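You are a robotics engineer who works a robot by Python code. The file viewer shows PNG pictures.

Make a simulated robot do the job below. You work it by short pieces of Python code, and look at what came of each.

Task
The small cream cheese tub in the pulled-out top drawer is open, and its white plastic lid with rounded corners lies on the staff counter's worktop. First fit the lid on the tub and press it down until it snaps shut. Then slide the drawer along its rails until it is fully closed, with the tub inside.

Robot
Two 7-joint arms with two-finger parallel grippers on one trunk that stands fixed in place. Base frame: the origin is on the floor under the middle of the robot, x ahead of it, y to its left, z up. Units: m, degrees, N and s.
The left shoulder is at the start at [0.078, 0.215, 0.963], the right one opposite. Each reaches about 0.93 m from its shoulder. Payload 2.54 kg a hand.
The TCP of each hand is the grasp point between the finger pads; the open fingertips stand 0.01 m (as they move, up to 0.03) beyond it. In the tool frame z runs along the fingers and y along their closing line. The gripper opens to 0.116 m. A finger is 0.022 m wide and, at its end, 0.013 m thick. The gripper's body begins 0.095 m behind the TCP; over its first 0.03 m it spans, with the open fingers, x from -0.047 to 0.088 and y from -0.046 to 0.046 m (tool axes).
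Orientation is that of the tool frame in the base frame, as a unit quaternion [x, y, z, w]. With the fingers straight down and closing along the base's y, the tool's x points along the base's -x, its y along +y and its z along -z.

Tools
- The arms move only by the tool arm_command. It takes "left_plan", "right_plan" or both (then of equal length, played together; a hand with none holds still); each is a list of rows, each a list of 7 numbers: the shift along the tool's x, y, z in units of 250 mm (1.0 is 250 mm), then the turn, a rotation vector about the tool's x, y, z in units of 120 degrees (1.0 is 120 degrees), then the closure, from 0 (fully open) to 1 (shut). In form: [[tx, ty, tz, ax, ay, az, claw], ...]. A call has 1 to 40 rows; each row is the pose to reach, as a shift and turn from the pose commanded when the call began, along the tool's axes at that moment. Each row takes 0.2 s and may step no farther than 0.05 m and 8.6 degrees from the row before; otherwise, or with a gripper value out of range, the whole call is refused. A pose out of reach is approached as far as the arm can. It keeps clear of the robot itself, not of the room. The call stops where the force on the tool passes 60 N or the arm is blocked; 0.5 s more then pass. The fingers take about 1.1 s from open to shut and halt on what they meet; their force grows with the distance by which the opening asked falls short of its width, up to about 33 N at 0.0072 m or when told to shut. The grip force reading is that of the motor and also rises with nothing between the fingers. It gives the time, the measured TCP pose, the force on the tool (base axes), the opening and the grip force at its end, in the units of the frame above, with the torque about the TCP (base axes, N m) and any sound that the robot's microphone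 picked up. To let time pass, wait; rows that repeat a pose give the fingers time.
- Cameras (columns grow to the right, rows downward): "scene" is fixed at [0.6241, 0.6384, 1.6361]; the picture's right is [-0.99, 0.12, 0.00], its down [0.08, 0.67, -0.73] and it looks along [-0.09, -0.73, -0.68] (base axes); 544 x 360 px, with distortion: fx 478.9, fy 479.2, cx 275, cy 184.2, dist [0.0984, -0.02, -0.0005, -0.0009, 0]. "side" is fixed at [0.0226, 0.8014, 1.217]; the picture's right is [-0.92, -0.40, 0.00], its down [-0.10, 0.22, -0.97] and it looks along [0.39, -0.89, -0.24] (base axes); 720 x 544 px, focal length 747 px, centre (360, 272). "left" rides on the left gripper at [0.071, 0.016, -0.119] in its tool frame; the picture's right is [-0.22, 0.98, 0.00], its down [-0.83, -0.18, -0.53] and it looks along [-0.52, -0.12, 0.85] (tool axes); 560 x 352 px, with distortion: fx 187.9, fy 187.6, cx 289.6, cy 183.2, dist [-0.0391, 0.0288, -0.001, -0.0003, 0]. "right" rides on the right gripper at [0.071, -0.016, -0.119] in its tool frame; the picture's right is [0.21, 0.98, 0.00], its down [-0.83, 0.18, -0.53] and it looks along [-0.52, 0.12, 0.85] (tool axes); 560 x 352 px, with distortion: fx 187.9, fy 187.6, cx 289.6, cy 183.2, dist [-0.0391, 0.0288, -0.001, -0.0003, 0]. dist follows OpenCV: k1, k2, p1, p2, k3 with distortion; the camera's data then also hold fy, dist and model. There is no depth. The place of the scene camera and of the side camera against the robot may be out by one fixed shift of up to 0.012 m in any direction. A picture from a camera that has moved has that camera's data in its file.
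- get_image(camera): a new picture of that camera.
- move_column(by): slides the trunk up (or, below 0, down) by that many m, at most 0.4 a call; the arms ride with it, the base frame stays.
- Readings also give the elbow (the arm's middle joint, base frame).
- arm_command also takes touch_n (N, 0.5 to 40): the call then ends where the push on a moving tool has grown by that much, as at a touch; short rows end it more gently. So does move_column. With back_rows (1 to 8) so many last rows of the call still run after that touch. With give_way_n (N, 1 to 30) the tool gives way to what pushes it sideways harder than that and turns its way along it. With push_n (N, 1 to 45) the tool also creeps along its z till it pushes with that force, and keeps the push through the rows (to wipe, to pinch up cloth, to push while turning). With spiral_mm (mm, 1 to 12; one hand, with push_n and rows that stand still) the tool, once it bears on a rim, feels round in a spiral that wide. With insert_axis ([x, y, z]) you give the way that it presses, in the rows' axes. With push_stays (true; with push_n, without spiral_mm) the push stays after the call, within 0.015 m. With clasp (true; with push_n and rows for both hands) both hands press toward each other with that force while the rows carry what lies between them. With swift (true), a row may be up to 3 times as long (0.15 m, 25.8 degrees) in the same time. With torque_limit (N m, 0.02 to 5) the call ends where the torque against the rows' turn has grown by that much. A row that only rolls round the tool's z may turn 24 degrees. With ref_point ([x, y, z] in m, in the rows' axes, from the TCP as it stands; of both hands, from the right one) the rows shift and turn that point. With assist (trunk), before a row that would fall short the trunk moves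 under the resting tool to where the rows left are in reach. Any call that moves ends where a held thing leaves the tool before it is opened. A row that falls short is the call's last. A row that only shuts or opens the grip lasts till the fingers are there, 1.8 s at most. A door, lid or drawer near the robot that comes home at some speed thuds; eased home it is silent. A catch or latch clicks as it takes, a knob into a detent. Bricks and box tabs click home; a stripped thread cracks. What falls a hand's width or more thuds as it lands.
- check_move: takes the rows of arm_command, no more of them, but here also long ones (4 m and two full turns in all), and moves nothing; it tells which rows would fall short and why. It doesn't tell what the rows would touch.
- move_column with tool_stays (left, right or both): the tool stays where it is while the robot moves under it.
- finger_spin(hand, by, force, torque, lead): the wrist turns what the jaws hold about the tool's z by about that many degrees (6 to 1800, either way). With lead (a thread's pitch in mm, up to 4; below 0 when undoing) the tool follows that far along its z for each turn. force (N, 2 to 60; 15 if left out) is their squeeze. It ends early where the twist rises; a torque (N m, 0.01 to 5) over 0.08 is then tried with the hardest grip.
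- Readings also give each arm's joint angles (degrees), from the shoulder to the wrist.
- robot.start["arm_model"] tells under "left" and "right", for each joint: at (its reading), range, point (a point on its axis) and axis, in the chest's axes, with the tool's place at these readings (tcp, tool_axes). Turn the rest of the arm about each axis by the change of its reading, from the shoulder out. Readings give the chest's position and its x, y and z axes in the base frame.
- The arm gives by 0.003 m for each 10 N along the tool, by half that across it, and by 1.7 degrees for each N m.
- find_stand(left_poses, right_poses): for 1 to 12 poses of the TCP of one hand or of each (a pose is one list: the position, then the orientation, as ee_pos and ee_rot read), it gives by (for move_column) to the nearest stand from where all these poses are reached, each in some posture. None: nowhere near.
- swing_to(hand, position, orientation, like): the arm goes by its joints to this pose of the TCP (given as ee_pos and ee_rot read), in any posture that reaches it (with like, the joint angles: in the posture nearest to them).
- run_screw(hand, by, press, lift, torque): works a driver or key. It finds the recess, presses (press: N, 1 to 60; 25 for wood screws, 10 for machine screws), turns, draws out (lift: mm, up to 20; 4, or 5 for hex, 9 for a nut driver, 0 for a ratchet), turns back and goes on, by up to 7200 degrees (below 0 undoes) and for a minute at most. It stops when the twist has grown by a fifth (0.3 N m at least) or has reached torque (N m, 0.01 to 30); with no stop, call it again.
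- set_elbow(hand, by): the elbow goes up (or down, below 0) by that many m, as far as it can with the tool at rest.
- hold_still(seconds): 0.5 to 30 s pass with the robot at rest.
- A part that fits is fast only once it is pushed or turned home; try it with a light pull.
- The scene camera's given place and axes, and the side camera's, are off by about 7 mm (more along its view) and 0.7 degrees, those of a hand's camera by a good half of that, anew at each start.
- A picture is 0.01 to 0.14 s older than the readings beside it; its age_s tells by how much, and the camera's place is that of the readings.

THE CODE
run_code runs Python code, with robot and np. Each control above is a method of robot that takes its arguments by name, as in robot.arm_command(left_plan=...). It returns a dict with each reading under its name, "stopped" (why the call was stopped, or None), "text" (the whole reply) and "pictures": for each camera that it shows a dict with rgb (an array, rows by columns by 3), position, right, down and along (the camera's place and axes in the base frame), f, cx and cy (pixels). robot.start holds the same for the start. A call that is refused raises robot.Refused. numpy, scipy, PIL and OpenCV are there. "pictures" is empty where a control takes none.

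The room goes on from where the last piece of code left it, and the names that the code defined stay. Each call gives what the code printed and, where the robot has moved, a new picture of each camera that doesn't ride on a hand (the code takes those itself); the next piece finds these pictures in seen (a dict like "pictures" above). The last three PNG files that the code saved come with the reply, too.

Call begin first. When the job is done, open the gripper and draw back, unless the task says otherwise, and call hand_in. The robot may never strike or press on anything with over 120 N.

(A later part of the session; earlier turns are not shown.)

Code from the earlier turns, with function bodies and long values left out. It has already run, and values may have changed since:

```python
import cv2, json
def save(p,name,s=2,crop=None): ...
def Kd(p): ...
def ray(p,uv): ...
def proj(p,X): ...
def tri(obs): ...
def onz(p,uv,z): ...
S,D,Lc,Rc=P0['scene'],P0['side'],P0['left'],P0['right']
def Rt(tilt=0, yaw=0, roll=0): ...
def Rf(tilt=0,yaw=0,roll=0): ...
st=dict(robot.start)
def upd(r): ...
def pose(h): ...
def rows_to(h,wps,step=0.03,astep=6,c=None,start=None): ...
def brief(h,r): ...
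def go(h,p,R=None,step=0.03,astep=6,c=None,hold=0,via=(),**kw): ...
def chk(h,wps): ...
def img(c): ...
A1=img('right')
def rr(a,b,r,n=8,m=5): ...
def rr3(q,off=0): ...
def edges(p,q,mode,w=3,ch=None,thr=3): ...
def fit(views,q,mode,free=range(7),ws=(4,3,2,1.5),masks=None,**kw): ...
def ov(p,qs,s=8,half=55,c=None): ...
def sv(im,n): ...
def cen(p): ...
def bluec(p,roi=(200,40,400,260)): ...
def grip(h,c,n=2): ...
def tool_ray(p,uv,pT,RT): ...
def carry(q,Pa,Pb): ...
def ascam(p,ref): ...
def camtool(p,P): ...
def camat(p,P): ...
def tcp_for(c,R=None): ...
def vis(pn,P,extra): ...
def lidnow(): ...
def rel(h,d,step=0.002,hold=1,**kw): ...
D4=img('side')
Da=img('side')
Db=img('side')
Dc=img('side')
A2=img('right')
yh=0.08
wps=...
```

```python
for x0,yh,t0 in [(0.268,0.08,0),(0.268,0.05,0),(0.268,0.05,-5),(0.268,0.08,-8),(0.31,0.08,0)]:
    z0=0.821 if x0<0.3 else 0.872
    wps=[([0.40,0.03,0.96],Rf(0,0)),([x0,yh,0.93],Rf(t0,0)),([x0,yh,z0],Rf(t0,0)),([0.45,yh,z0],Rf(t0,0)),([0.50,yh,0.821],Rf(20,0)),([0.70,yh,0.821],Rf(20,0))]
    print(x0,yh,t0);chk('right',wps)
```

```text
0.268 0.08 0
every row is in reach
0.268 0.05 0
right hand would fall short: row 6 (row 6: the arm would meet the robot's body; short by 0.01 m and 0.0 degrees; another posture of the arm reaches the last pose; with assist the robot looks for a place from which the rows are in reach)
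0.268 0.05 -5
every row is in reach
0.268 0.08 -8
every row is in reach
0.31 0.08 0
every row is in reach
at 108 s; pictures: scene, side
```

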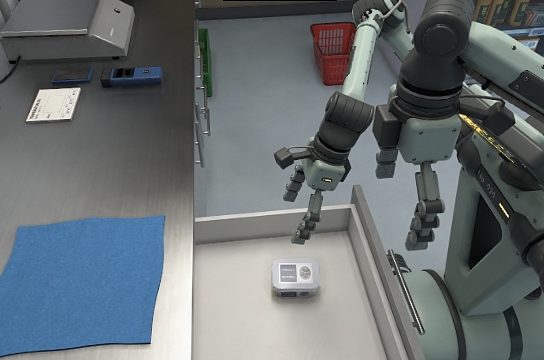

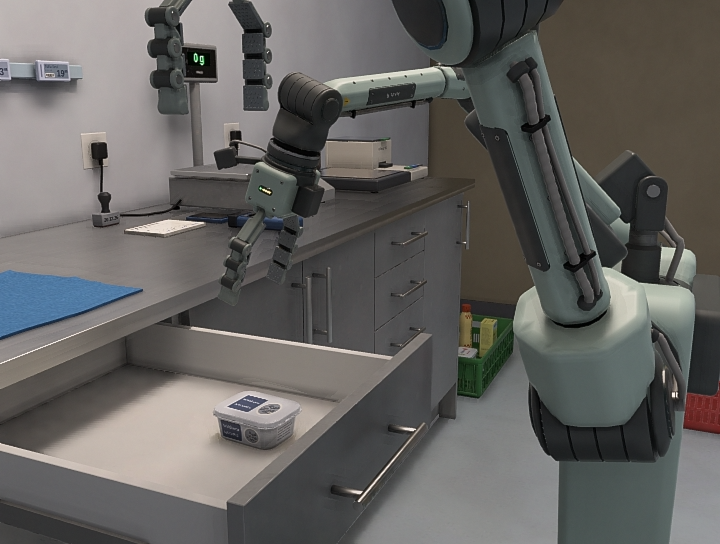

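```python
grip('right',1.0,2)
yh=0.08;Rp=Rf(-6,0)
go('right',[0.40,0.03,0.96],Rf(0,0),step=0.02,astep=4)
go('right',[0.268,yh,0.93],Rp,step=0.015,astep=4,hold=1)
go('right',[0.268,yh,0.875],Rp,step=0.01,hold=1,touch_n=5)
A3=img('right');save(A3,'r.png');save(img('side'),'d.png',3,(260,240,560,544))
```

```text
right t 110.0 stop: None pos [0.5201 0.0217 0.9772] z [ 0.343  0.006 -0.939] y [-0.001 -1.    -0.006] F [0.0, -0.1, 0.1] T [-0.04, -0.01, 0.01] w 0.0 ff 27.5 q [138.6, 16.1, -108.8, 96.1, -63.2, 77.8, 72.8] chest [0.0465, 0.0008, 0.9624]
   > right joints allow a turn about the tool's z of: [130.0, -250.0]
right t 112.0 stop: None pos [0.3986 0.0278 0.9594] z [-0.004 -0.002 -1.   ] y [ 0.    -1.     0.002] F [0.2, -0.2, -0.2] T [-0.02, 0.05, -0.02] w 0.0 ff 27.1 q [136.8, 17.2, -102.2, 101.9, -45.6, 85.7, 77.8] chest [0.0466, 0.0008, 0.9624]
   > right joints allow a turn about the tool's z of: [130.0, -260.0]
right t 114.5 stop: None pos [0.269  0.0798 0.9316] z [-0.102 -0.    -0.995] y [ 0.002 -1.    -0.   ] F [0.4, -0.1, -0.6] T [-0.02, -0.02, 0.0] w 0.0 ff 27.7 q [140.1, 9.6, -95.9, 112.4, -36.0, 76.3, 92.6] chest [0.0466, 0.0008, 0.9628]
   > right joints allow a turn about the tool's z of: [100.0, -290.0]
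right t 117.1 stop: None pos [0.2685 0.082  0.8734] z [-0.104 -0.002 -0.995] y [ 0.    -1.     0.002] F [0.1, -0.2, -0.1] T [-0.03, -0.04, 0.01] w 0.0 ff 27.6 q [137.0, 7.3, -100.3, 117.3, -41.2, 68.3, 94.9] chest [0.0465, 0.0008, 0.9628]
   > right joints allow a turn about the tool's z of: [30.0, -290.0]
at 117 s; pictures: scene, side, r.png, d.png
```

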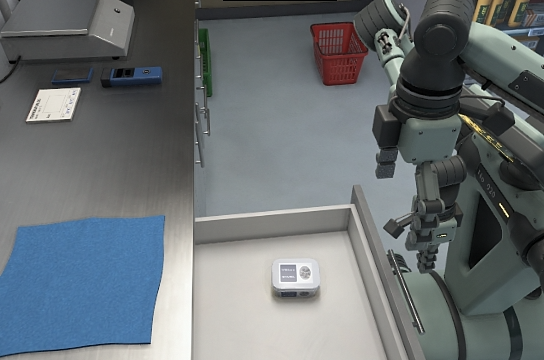

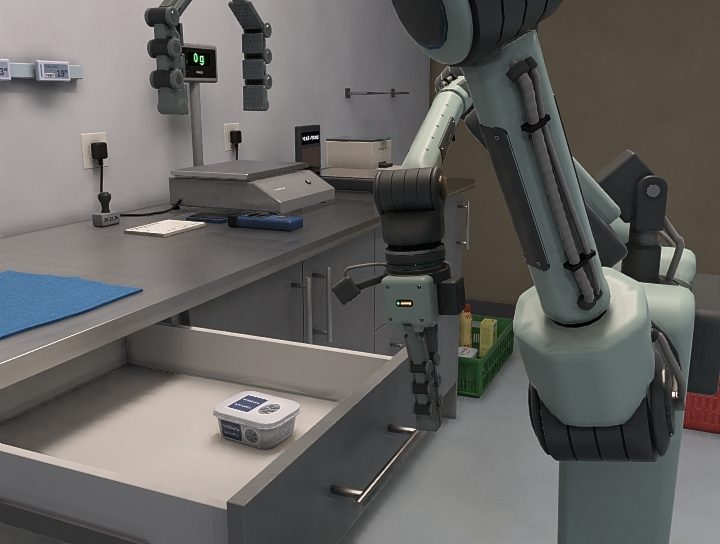

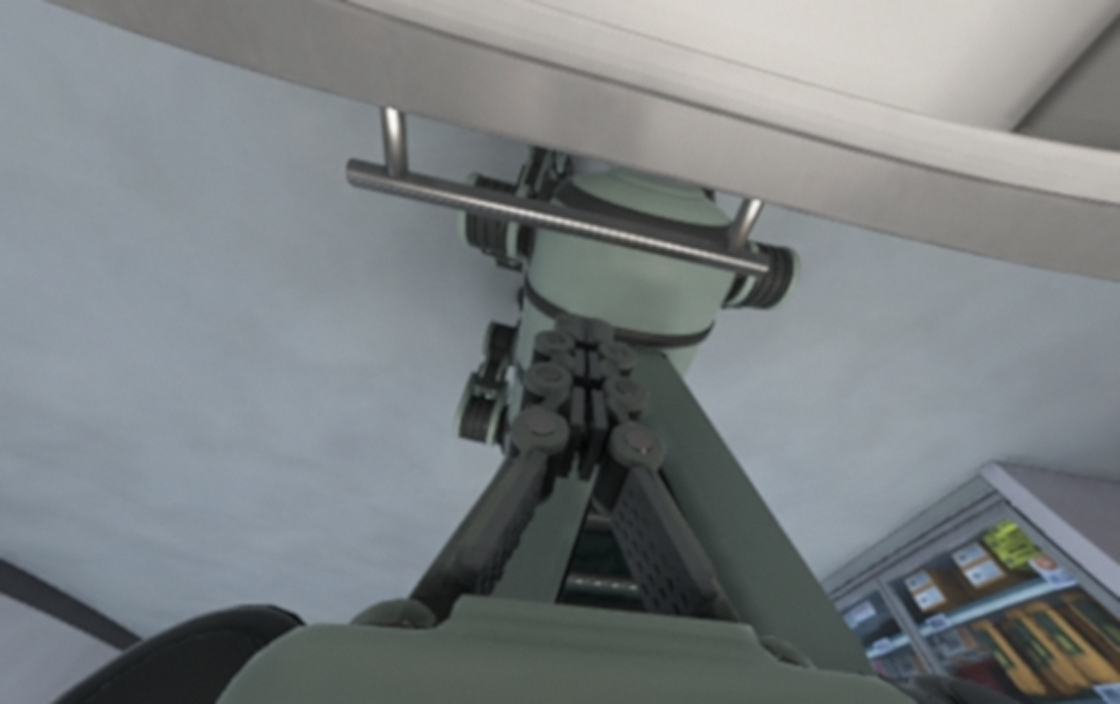

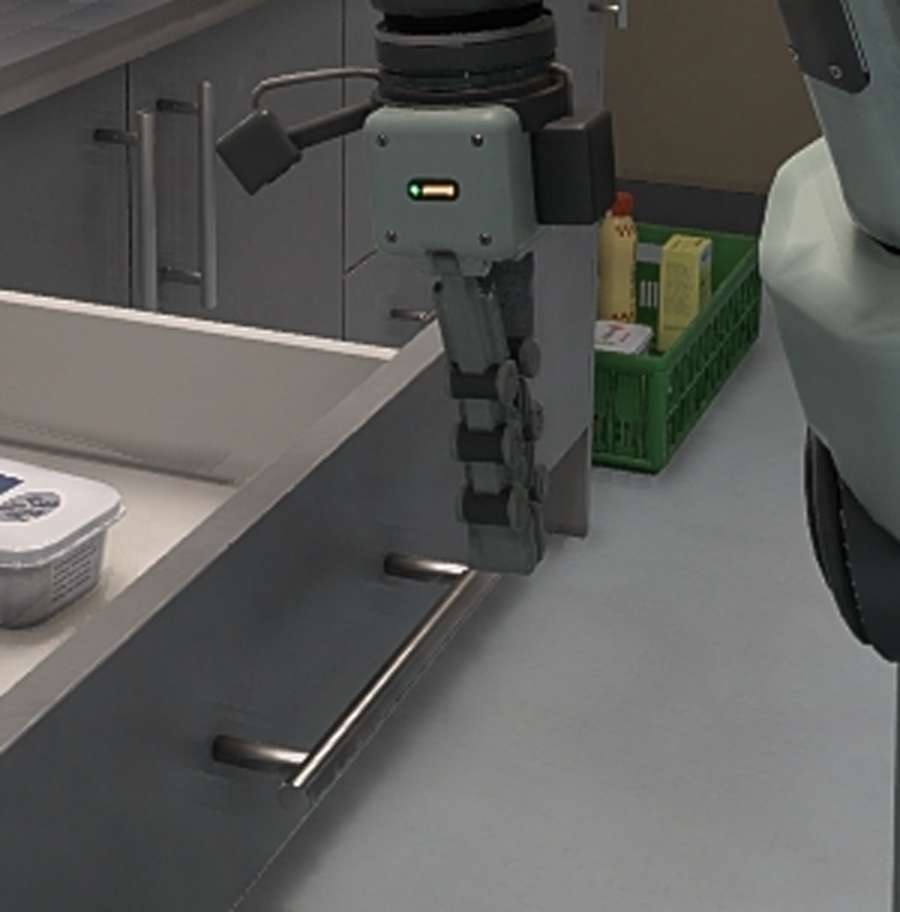

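```python
print(tri([(A3,(347/2,172/2)),(D,(357.5,504.5))]),tri([(A3,(347/2,172/2)),(Lc,(264,42)),(S,(422,333))]))
for z in (0.80,0.807,0.814): print(onz(A3,(347/2,172/2),z).round(3),onz(A3,(768/2,267/2),z).round(3))
go('right',[0.268,yh,0.822],Rp,step=0.005,hold=1,touch_n=4)
A4=img('right')
print(tri([(A3,(347/2,172/2)),(A3,(347/2+.01,172/2))]) if 0 else '')
save(A4,'r.png');save(img('side'),'d.png',3,(260,240,560,544))
```

```text
(array([0.2963, 0.1892, 0.8118]), [0.0016, 0.0016]) (array([0.2955, 0.1948, 0.8078]), [0.0025, 0.0042, 0.0032])
[0.294 0.196 0.8  ] [ 0.295 -0.01   0.8  ]
[0.296 0.192 0.807] [ 0.298 -0.006  0.807]
[0.298 0.189 0.814] [ 0.3   -0.002  0.814]
right t 119.7 stop: None pos [0.2673 0.0788 0.8226] z [-0.106 -0.002 -0.994] y [ 0.    -1.     0.002] F [-0.2, 0.0, 0.2] T [0.01, -0.01, 0.0] w 0.0 ff 27.5 q [134.7, 4.6, -105.3, 120.9, -46.0, 60.8, 97.0] chest [0.0465, 0.0008, 0.9633]
   > right joints allow a turn about the tool's z of: [50.0, -290.0]
at 120 s; pictures: scene, side, r.png, d.png
```

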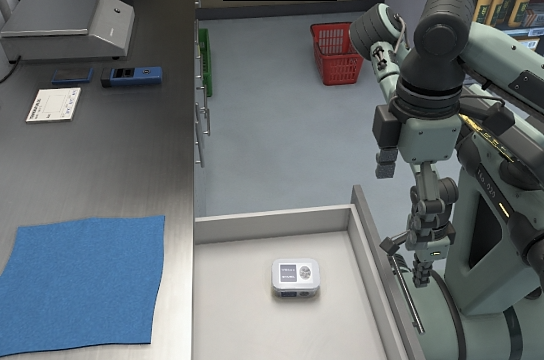

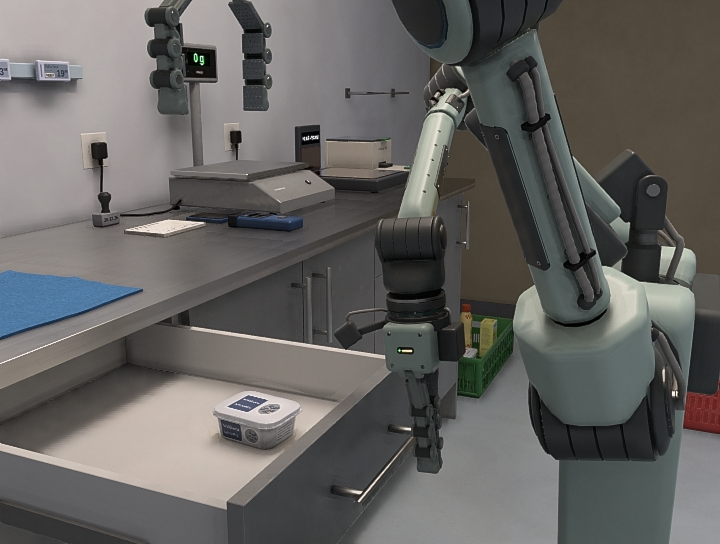

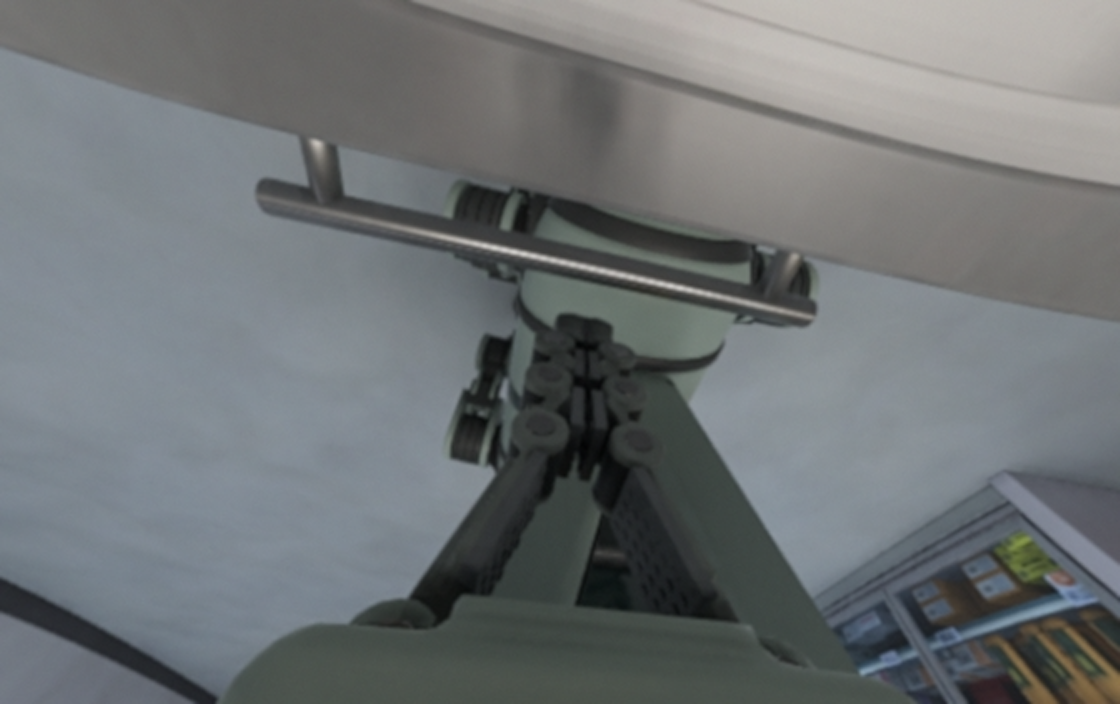

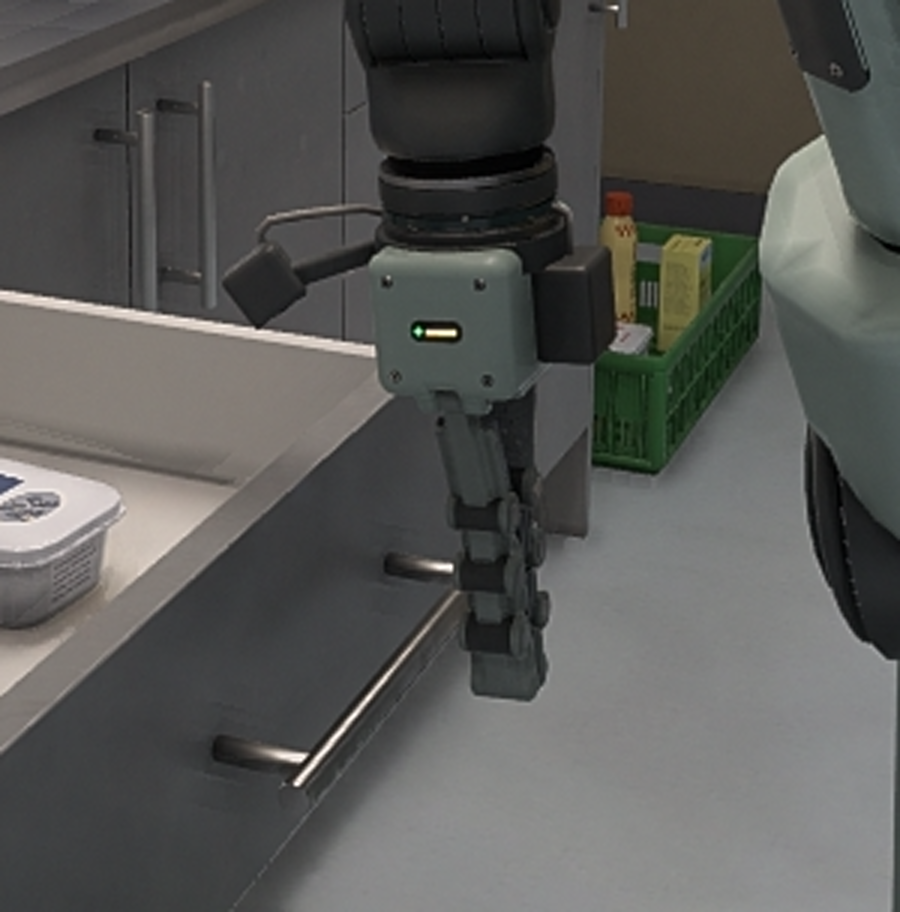

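```python
print('bar ends',tri([(A3,(347/2,172/2)),(A4,(257/2,195/2))]),tri([(A3,(768/2,267/2)),(A4,(816/2,313/2))]))
go('right',[0.35,yh,0.822],Rp,step=0.004,hold=0,touch_n=25)
save(img('right'),'r.png');save(img('side'),'d.png',3,(200,240,500,544))
```

```text
bar ends (array([0.2971, 0.193 , 0.8067]), [0.0009, 0.0009]) (array([ 0.2984, -0.0073,  0.8061]), [0.0012, 0.0012])
right t 124.4 stop: None pos [0.349  0.0809 0.8233] z [-0.108 -0.    -0.994] y [ 0.002 -1.    -0.   ] F [-4.4, -1.5, 1.3] T [-0.02, 0.11, -0.01] w 0.0 ff 27.6 q [129.3, 6.4, -109.8, 109.9, -48.3, 66.9, 86.2] chest [0.0462, 0.0007, 0.9633]
   > right joints allow a turn about the tool's z of: [120.0, -270.0]
at 124 s; pictures: scene, side, r.png, d.png
```

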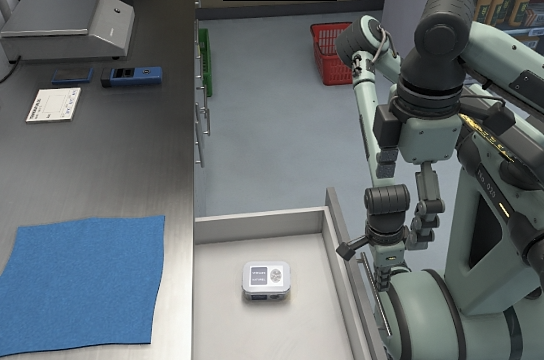

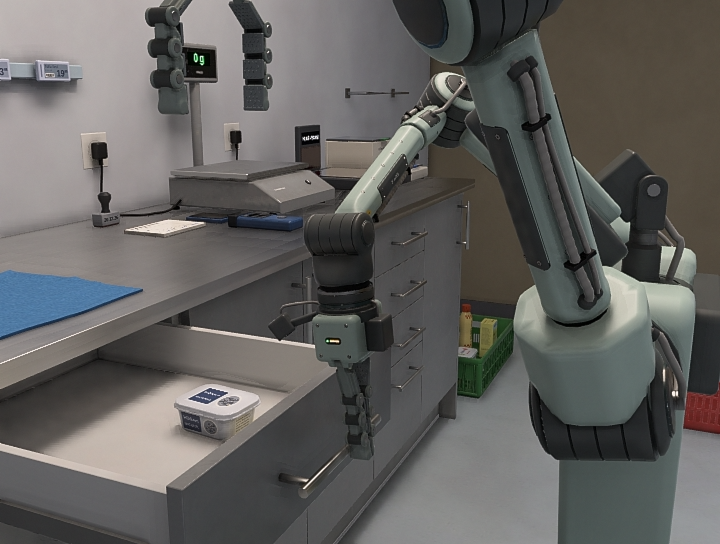

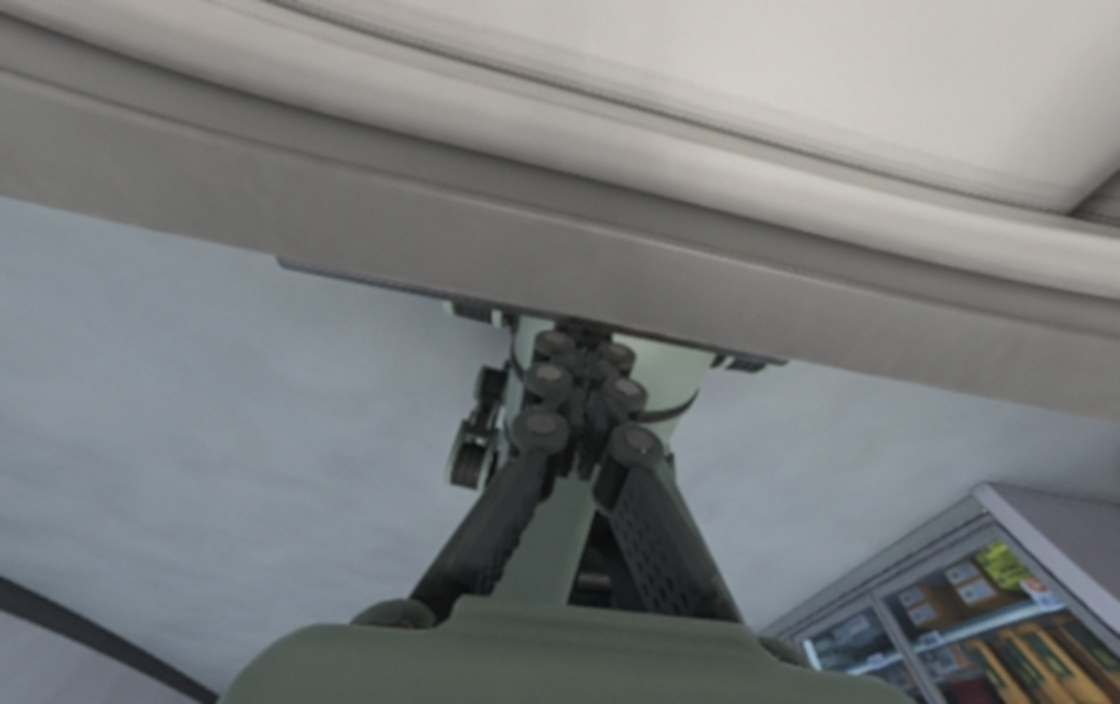

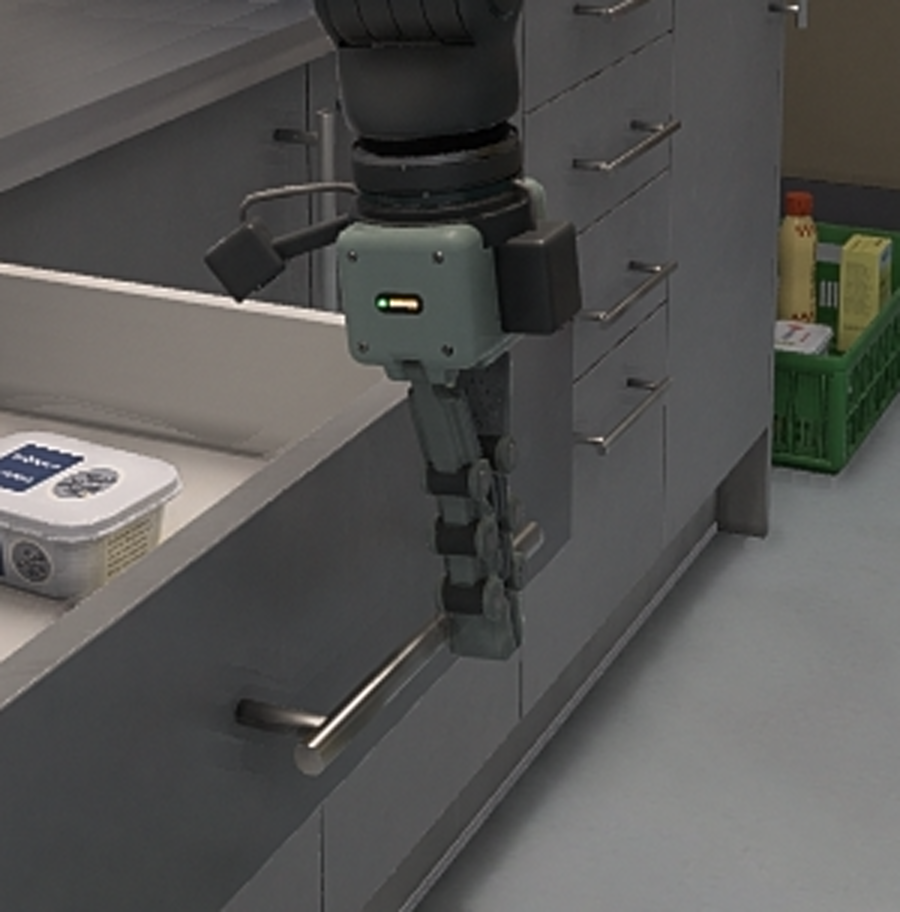

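```python
go('right',[0.48,yh,0.822],Rp,step=0.005,hold=0,touch_n=20)
go('right',[0.455,yh,0.822],Rp,step=0.008)
Rq=Rf(30,0)
go('right',[0.455,yh,0.814],Rq,step=0.008,astep=4,hold=1)
chk('right',[([0.72,yh,0.814],Rq)])
save(img('right'),'r.png');save(img('side'),'d.png',3,(120,220,420,524))
```

```text
right t 130.2 stop: None pos [0.4797 0.0798 0.8222] z [-0.104  0.002 -0.995] y [ 0.004 -1.    -0.002] F [-4.4, 2.0, 0.9] T [-0.01, 0.07, -0.02] w 0.0 ff 27.2 q [121.5, 4.9, -113.8, 87.4, -50.1, 75.8, 69.0] chest [0.0462, 0.0009, 0.9629]
   > right joints allow a turn about the tool's z of: [130.0, -250.0]
right t 131.4 stop: None pos [0.4571 0.0782 0.8216] z [-0.1    0.002 -0.995] y [-0.006 -1.    -0.002] F [0.2, -0.3, 0.5] T [0.02, -0.01, 0.04] w 0.0 ff 27.7 q [123.1, 5.9, -113.5, 92.6, -50.4, 73.6, 72.9] chest [0.0465, 0.0008, 0.9629]
   > right joints allow a turn about the tool's z of: [120.0, -250.0]
right t 133.8 stop: None pos [0.4559 0.082  0.8138] z [ 0.499 -0.009 -0.867] y [-0.006 -1.     0.007] F [-0.2, 0.3, 0.5] T [0.01, -0.02, -0.01] w 0.0 ff 27.3 q [143.2, -3.9, -121.8, 116.0, -79.9, 51.4, 109.5] chest [0.0482, -0.0001, 0.9624]
   > right joints allow a turn about the tool's z of: [60.0, -280.0]
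every row is in reach
at 134 s; pictures: scene, side, r.png, d.png
```

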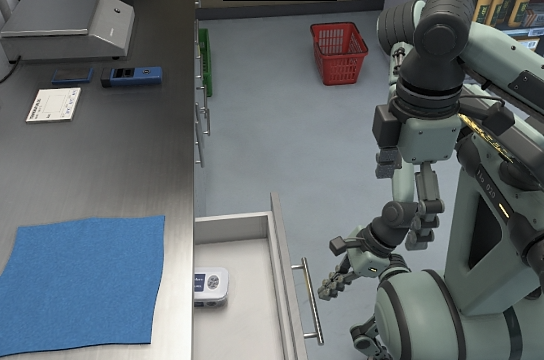

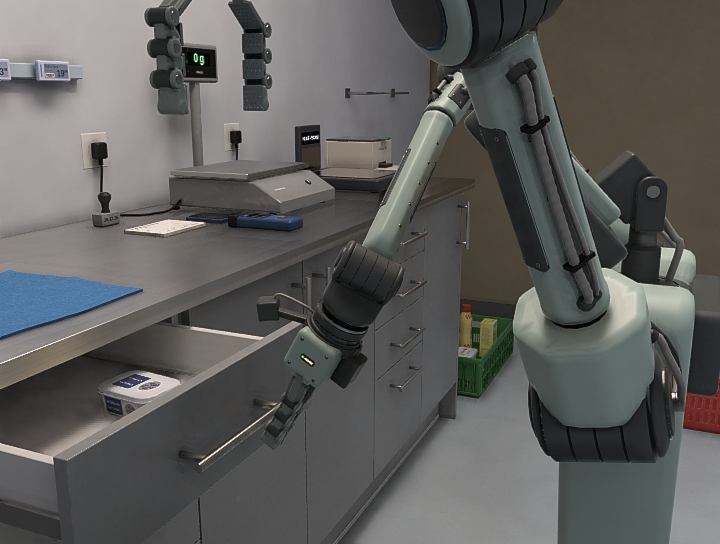

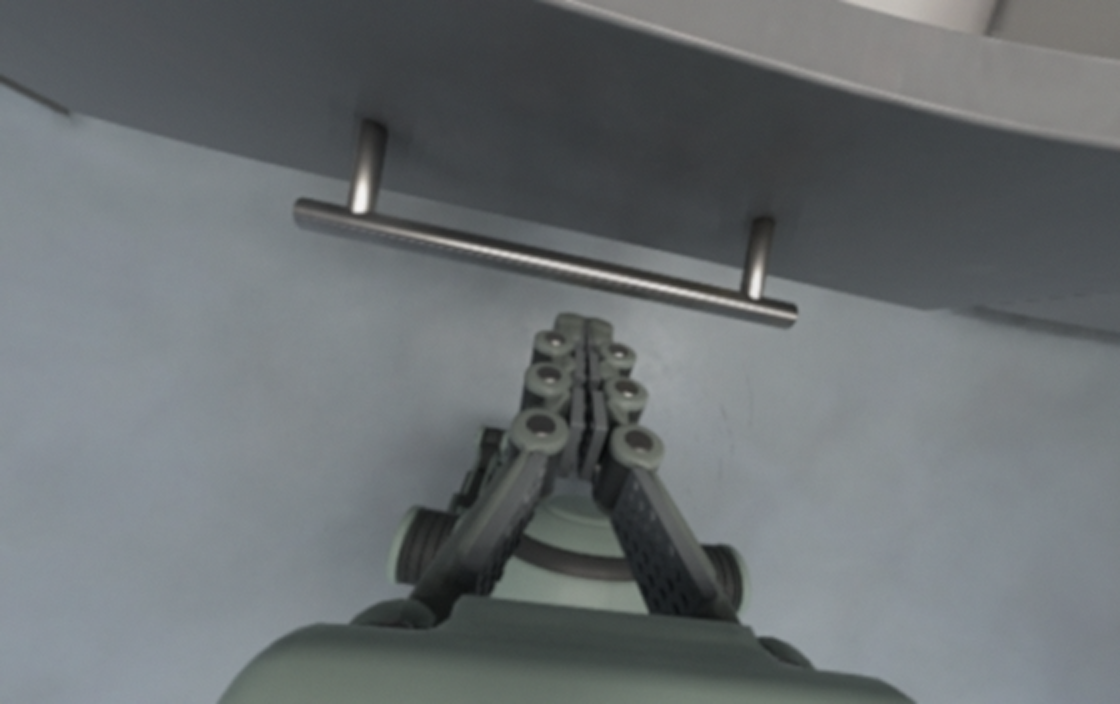

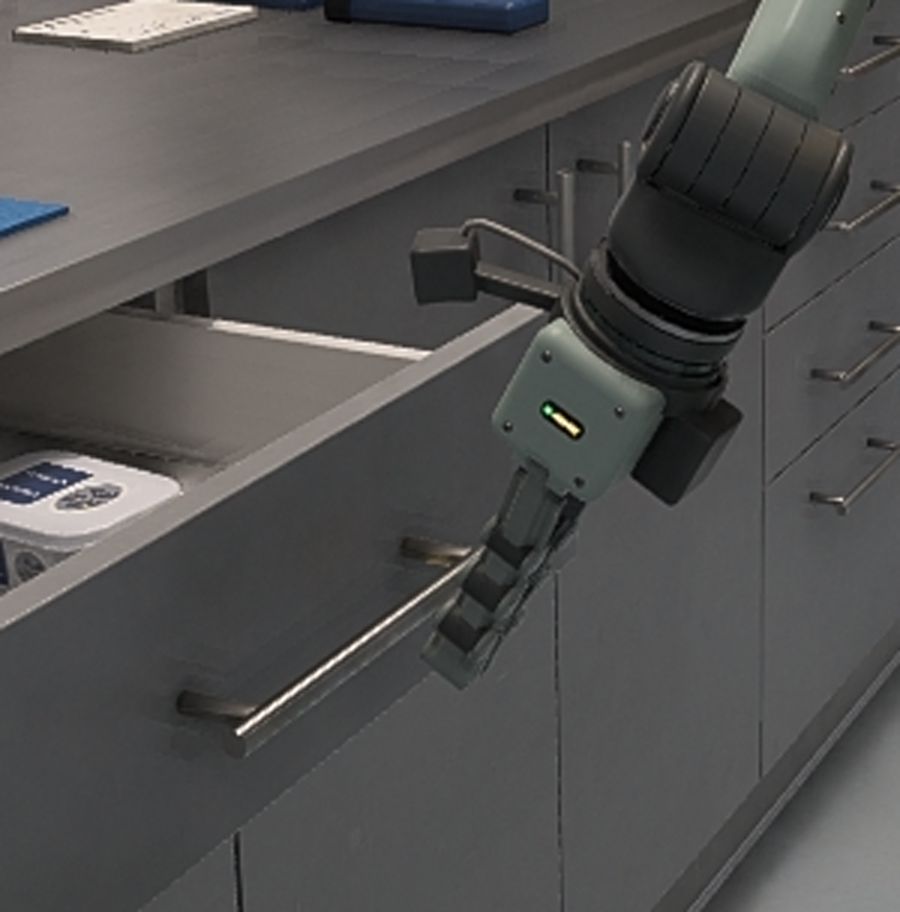

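```python
go('right',[0.64,yh,0.814],Rq,step=0.005,hold=0,touch_n=15)
A5=img('right');save(A5,'r.png');save(img('side'),'d.png',3,(0,220,360,524))
```

```text
right t 141.7 stop: None pos [0.6373 0.0804 0.8121] z [ 0.495  0.002 -0.869] y [ 0.002 -1.    -0.001] F [-2.4, 2.2, -0.4] T [0.03, 0.07, 0.0] w 0.0 ff 27.3 q [126.6, -2.1, -128.5, 85.5, -77.8, 52.2, 81.1] chest [0.0478, 0.0002, 0.9637]
   > right joints allow a turn about the tool's z of: [100.0, -250.0]
at 142 s; pictures: scene, side, r.png, d.png
```

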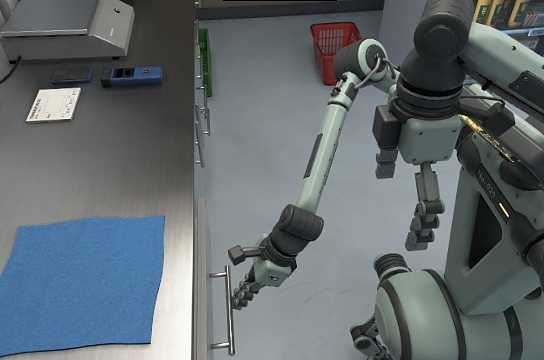

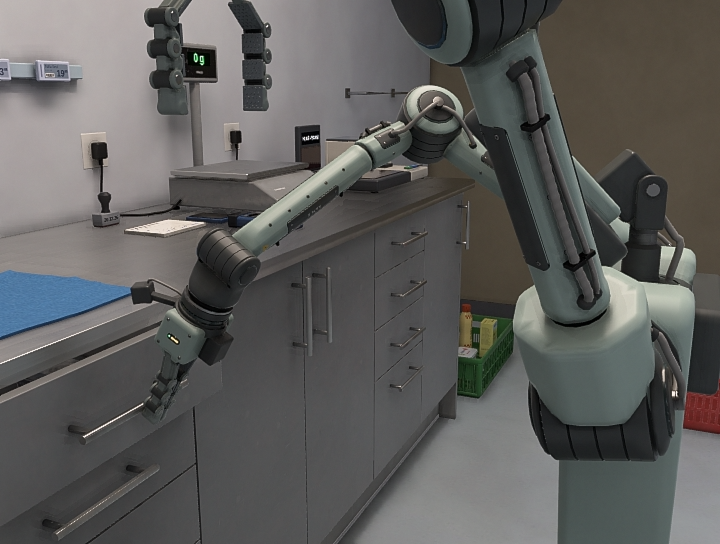

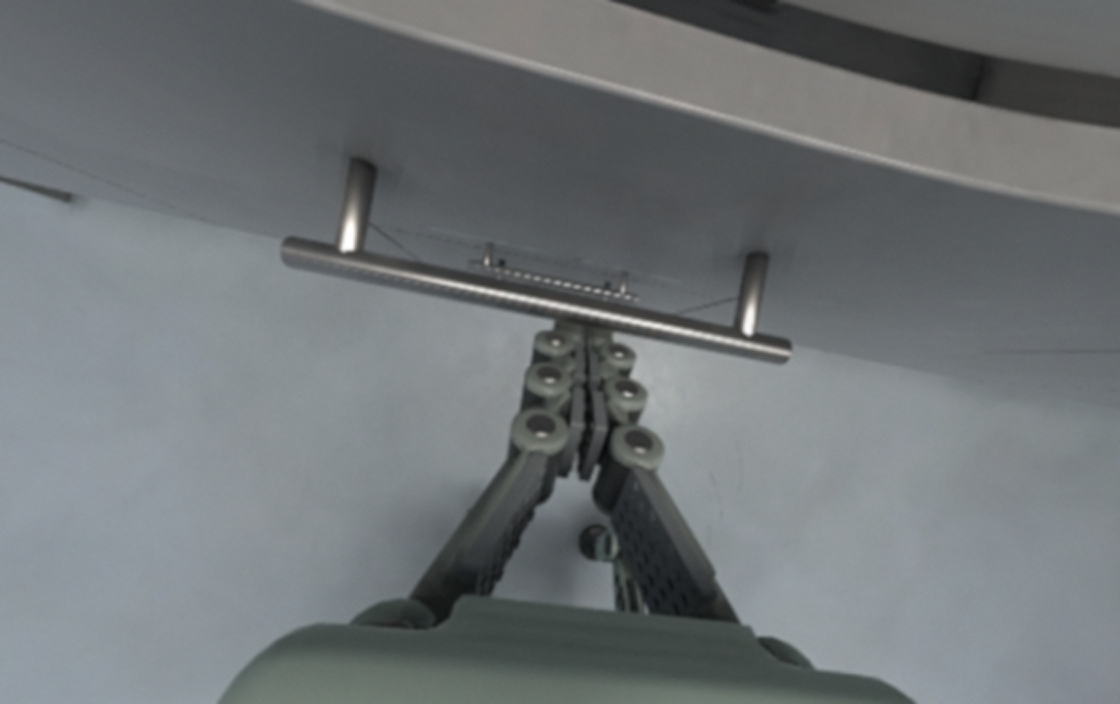

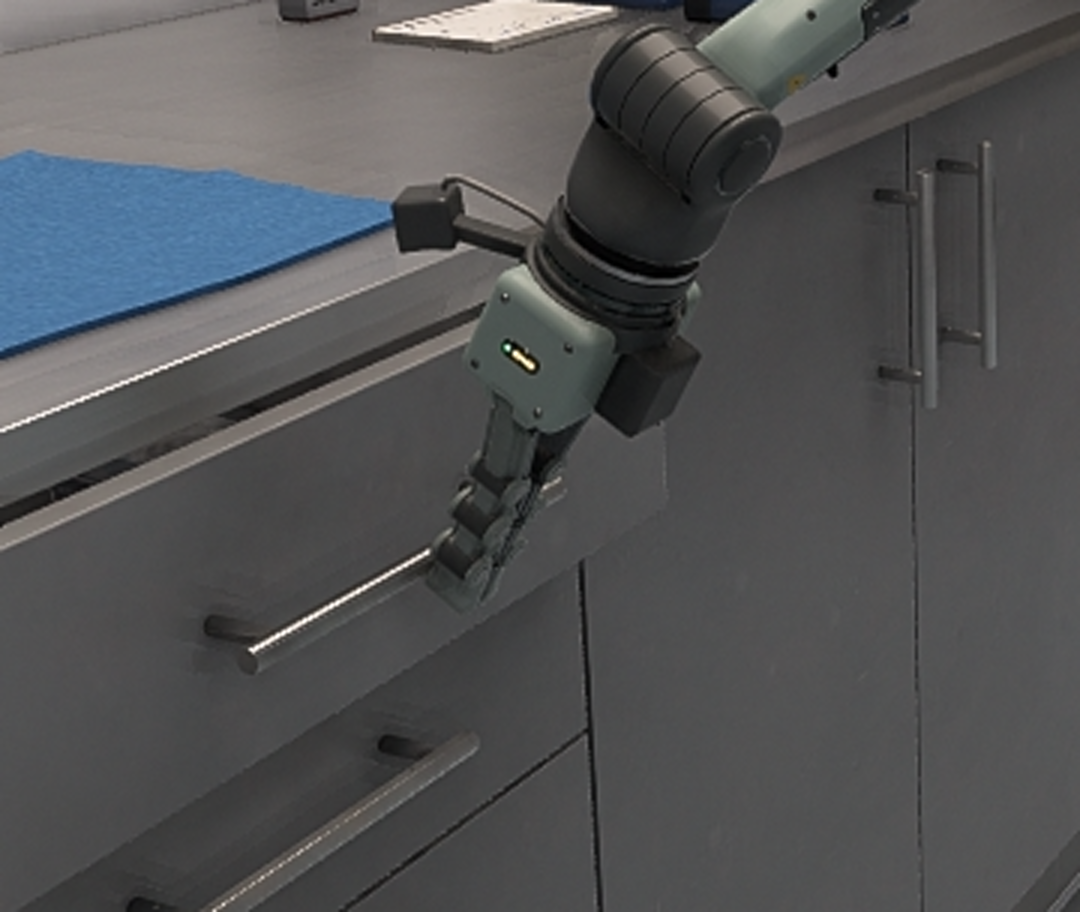

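```python
go('right',[0.71,yh,0.814],Rq,step=0.002,hold=0,touch_n=12)
upd(robot.hold_still(seconds=0.6));brief('right',st)
A6=img('right');save(A6,'r.png');save(img('side'),'d.png',3,(0,220,360,544))
```

```text
right t 148.9 stop: stopped in row 34 (right hand): the force on the tool changed by as much as was asked; the commanded pose now lies on the row's line, as far along as the tool got pos [0.697  0.081  0.8143] z [ 0.496 -0.002 -0.868] y [-0.001 -1.     0.002] F [-0.1, 0.4, -0.7] T [0.03, 0.04, -0.03] w 0.0 ff 27.3 q [119.8, -3.7, -127.6, 70.8, -75.8, 54.9, 70.0] chest [0.0477, 0.0, 0.9638]
   > right joints allow a turn about the tool's z of: [110.0, -240.0]
   > heard: click
   > stopped in row 34 (right hand): the force on the tool changed by as much as was asked; the commanded pose now lies on the row's line, as far along as the tool got
right t 149.5 stop: None pos [0.6959 0.0804 0.8149] z [ 0.504  0.003 -0.864] y [-0.003 -1.    -0.005] F [-4.2, -0.9, 0.0] T [-0.03, 0.09, -0.02] w 0.0 ff 27.1 q [120.1, -3.4, -127.7, 71.6, -76.2, 54.2, 70.7] chest [0.0475, 0.0, 0.9638]
at 150 s; pictures: scene, side, r.png, d.png
```

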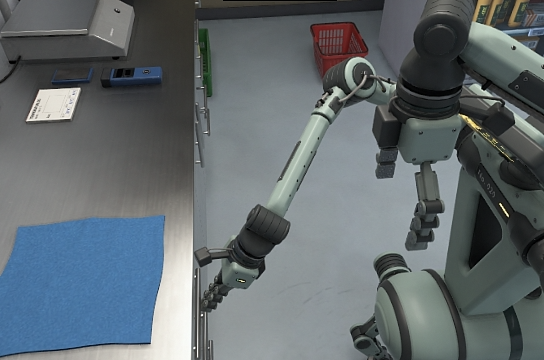

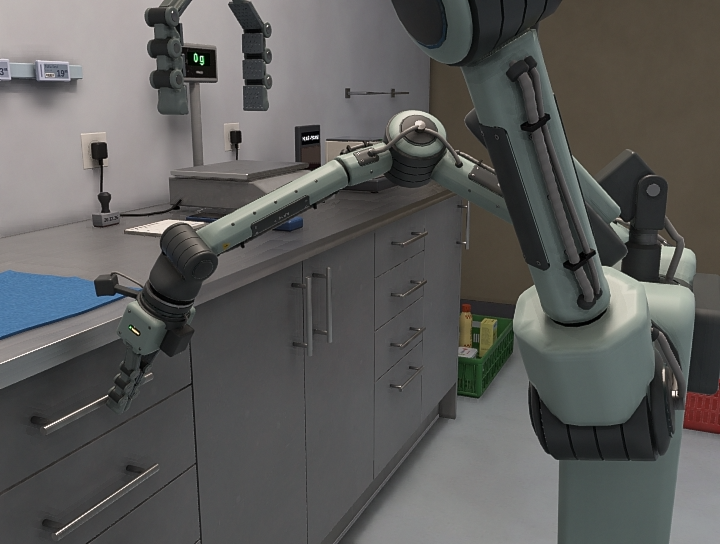

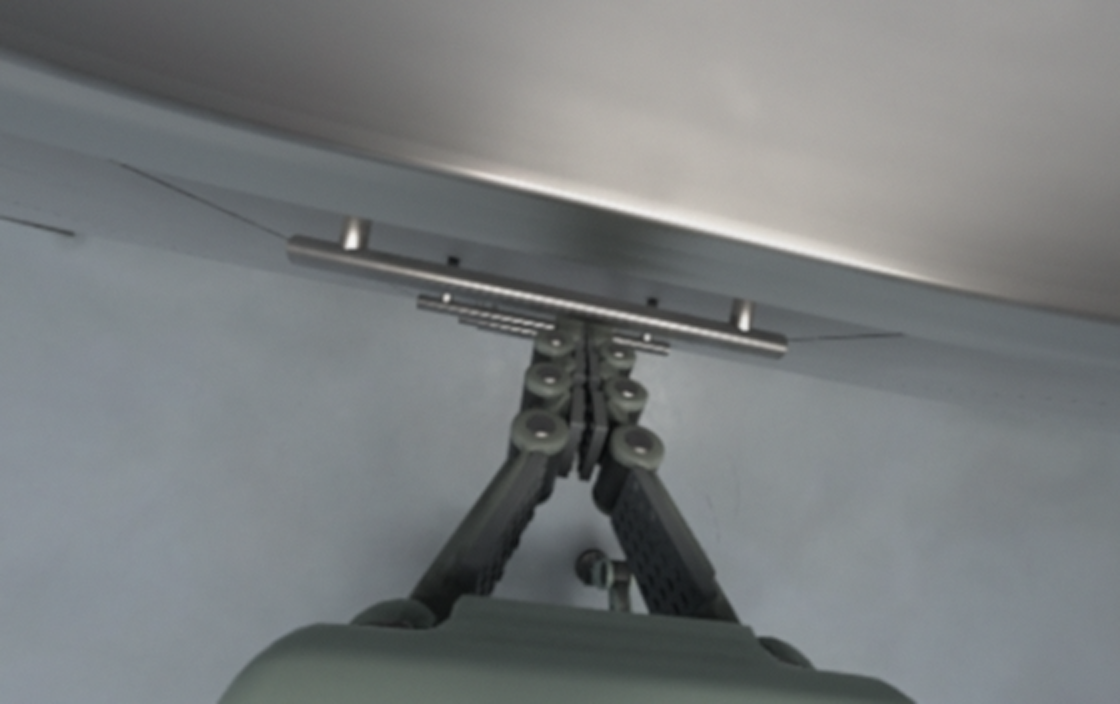

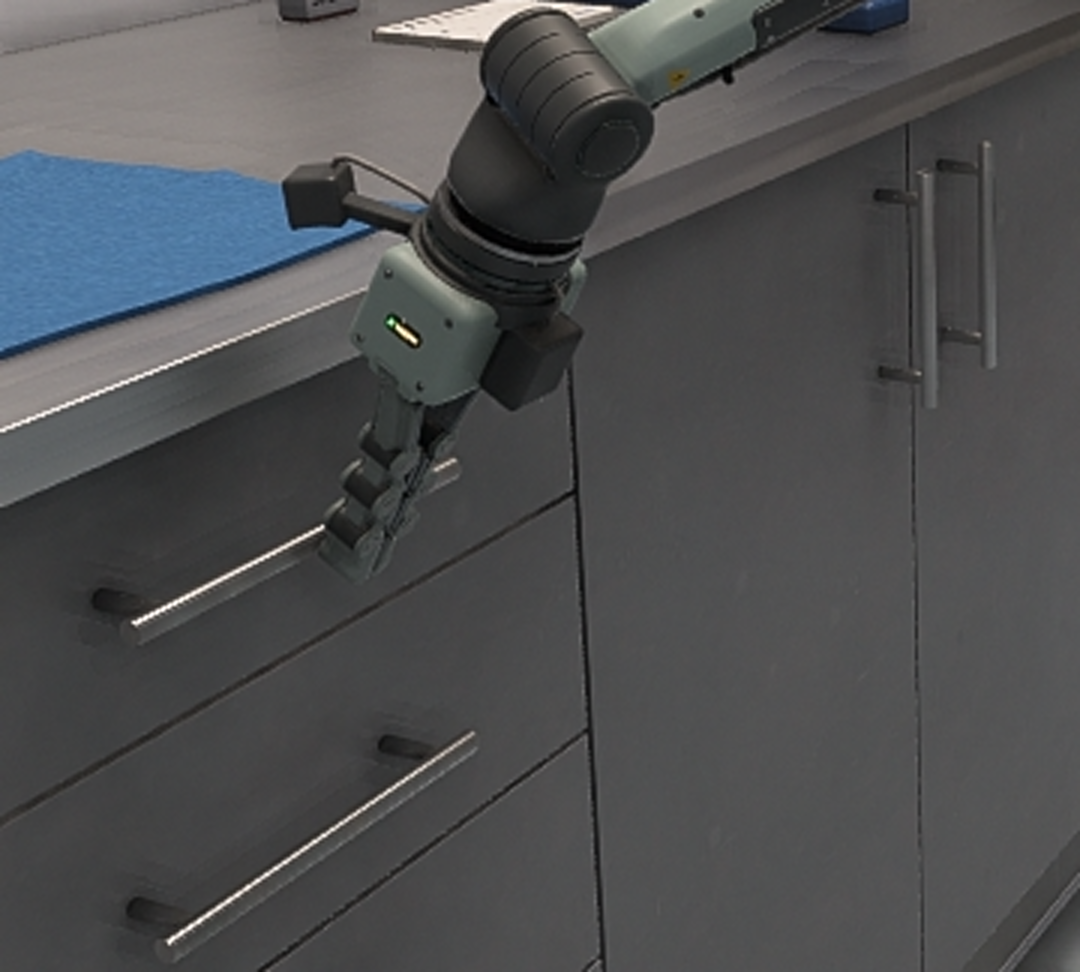

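```python
go('right',[0.65,yh,0.816],Rq,step=0.008,hold=1)
go('right',[0.62,yh,0.88],Rq,step=0.015,hold=1)
A7=img('right')
go('right',[0.50,-0.12,1.05],Rq,step=0.025)
grip('right',0.0,2)
upd(robot.hold_still(seconds=2));brief('right',st)
De=img('side');save(De,'d.png',4,(0,280,260,544));save(A7,'r.png')
S9=img('scene');save(np.hstack([S['rgb'],S9['rgb']]),'b.png',1.3)
```

```text
right t 151.2 stop: None pos [0.6528 0.0791 0.8162] z [ 0.499  0.004 -0.867] y [ 0.008 -1.     0.   ] F [0.4, -0.1, 0.6] T [0.03, -0.02, -0.03] w 0.0 ff 27.3 q [124.9, -1.7, -127.5, 82.3, -78.0, 53.5, 78.0] chest [0.0478, 0.0, 0.9638]
   > right joints allow a turn about the tool's z of: [100.0, -250.0]
right t 152.6 stop: None pos [0.6182 0.0797 0.8817] z [ 0.5    0.001 -0.866] y [ 0.002 -1.     0.001] F [-0.4, -0.3, 0.5] T [-0.02, -0.02, 0.01] w 0.0 ff 27.0 q [132.0, 1.0, -122.8, 86.7, -74.0, 59.1, 77.7] chest [0.0476, 0.0, 0.9638]
   > right joints allow a turn about the tool's z of: [100.0, -250.0]
right t 155.4 stop: None pos [ 0.5011 -0.1193  1.0477] z [ 0.5    0.002 -0.866] y [ 0.002 -1.    -0.001] F [-0.2, 0.5, 0.0] T [-0.02, -0.01, -0.04] w 0.0 ff 27.6 q [152.3, 38.0, -113.0, 110.0, -67.0, 80.1, 64.9] chest [0.0478, 0.0001, 0.9638]
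   > right joints allow a turn about the tool's z of: [110.0, -240.0]
right t 156.9 stop: None pos [ 0.5008 -0.1193  1.0476] z [ 0.499  0.001 -0.867] y [-0.003 -1.    -0.003] F [0.5, -0.2, -0.7] T [-0.04, -0.02, 0.0] w 0.1161 ff 0.0 q [152.3, 37.9, -113.0, 110.0, -67.0, 80.2, 65.2] chest [0.0477, 0.0, 0.9638]
   > right joints allow a turn about the tool's z of: [110.0, -240.0]
right t 158.9 stop: None pos [ 0.5008 -0.1193  1.0476] z [ 0.502 -0.003 -0.865] y [-0.006 -1.     0.   ] F [-0.6, -0.5, 0.4] T [0.02, 0.02, 0.01] w 0.1161 ff 0.0 q [152.3, 37.9, -113.0, 110.0, -67.0, 80.2, 65.2] chest [0.0477, 0.0, 0.9638]
at 159 s; pictures: scene, side, d.png, r.png, b.png
```

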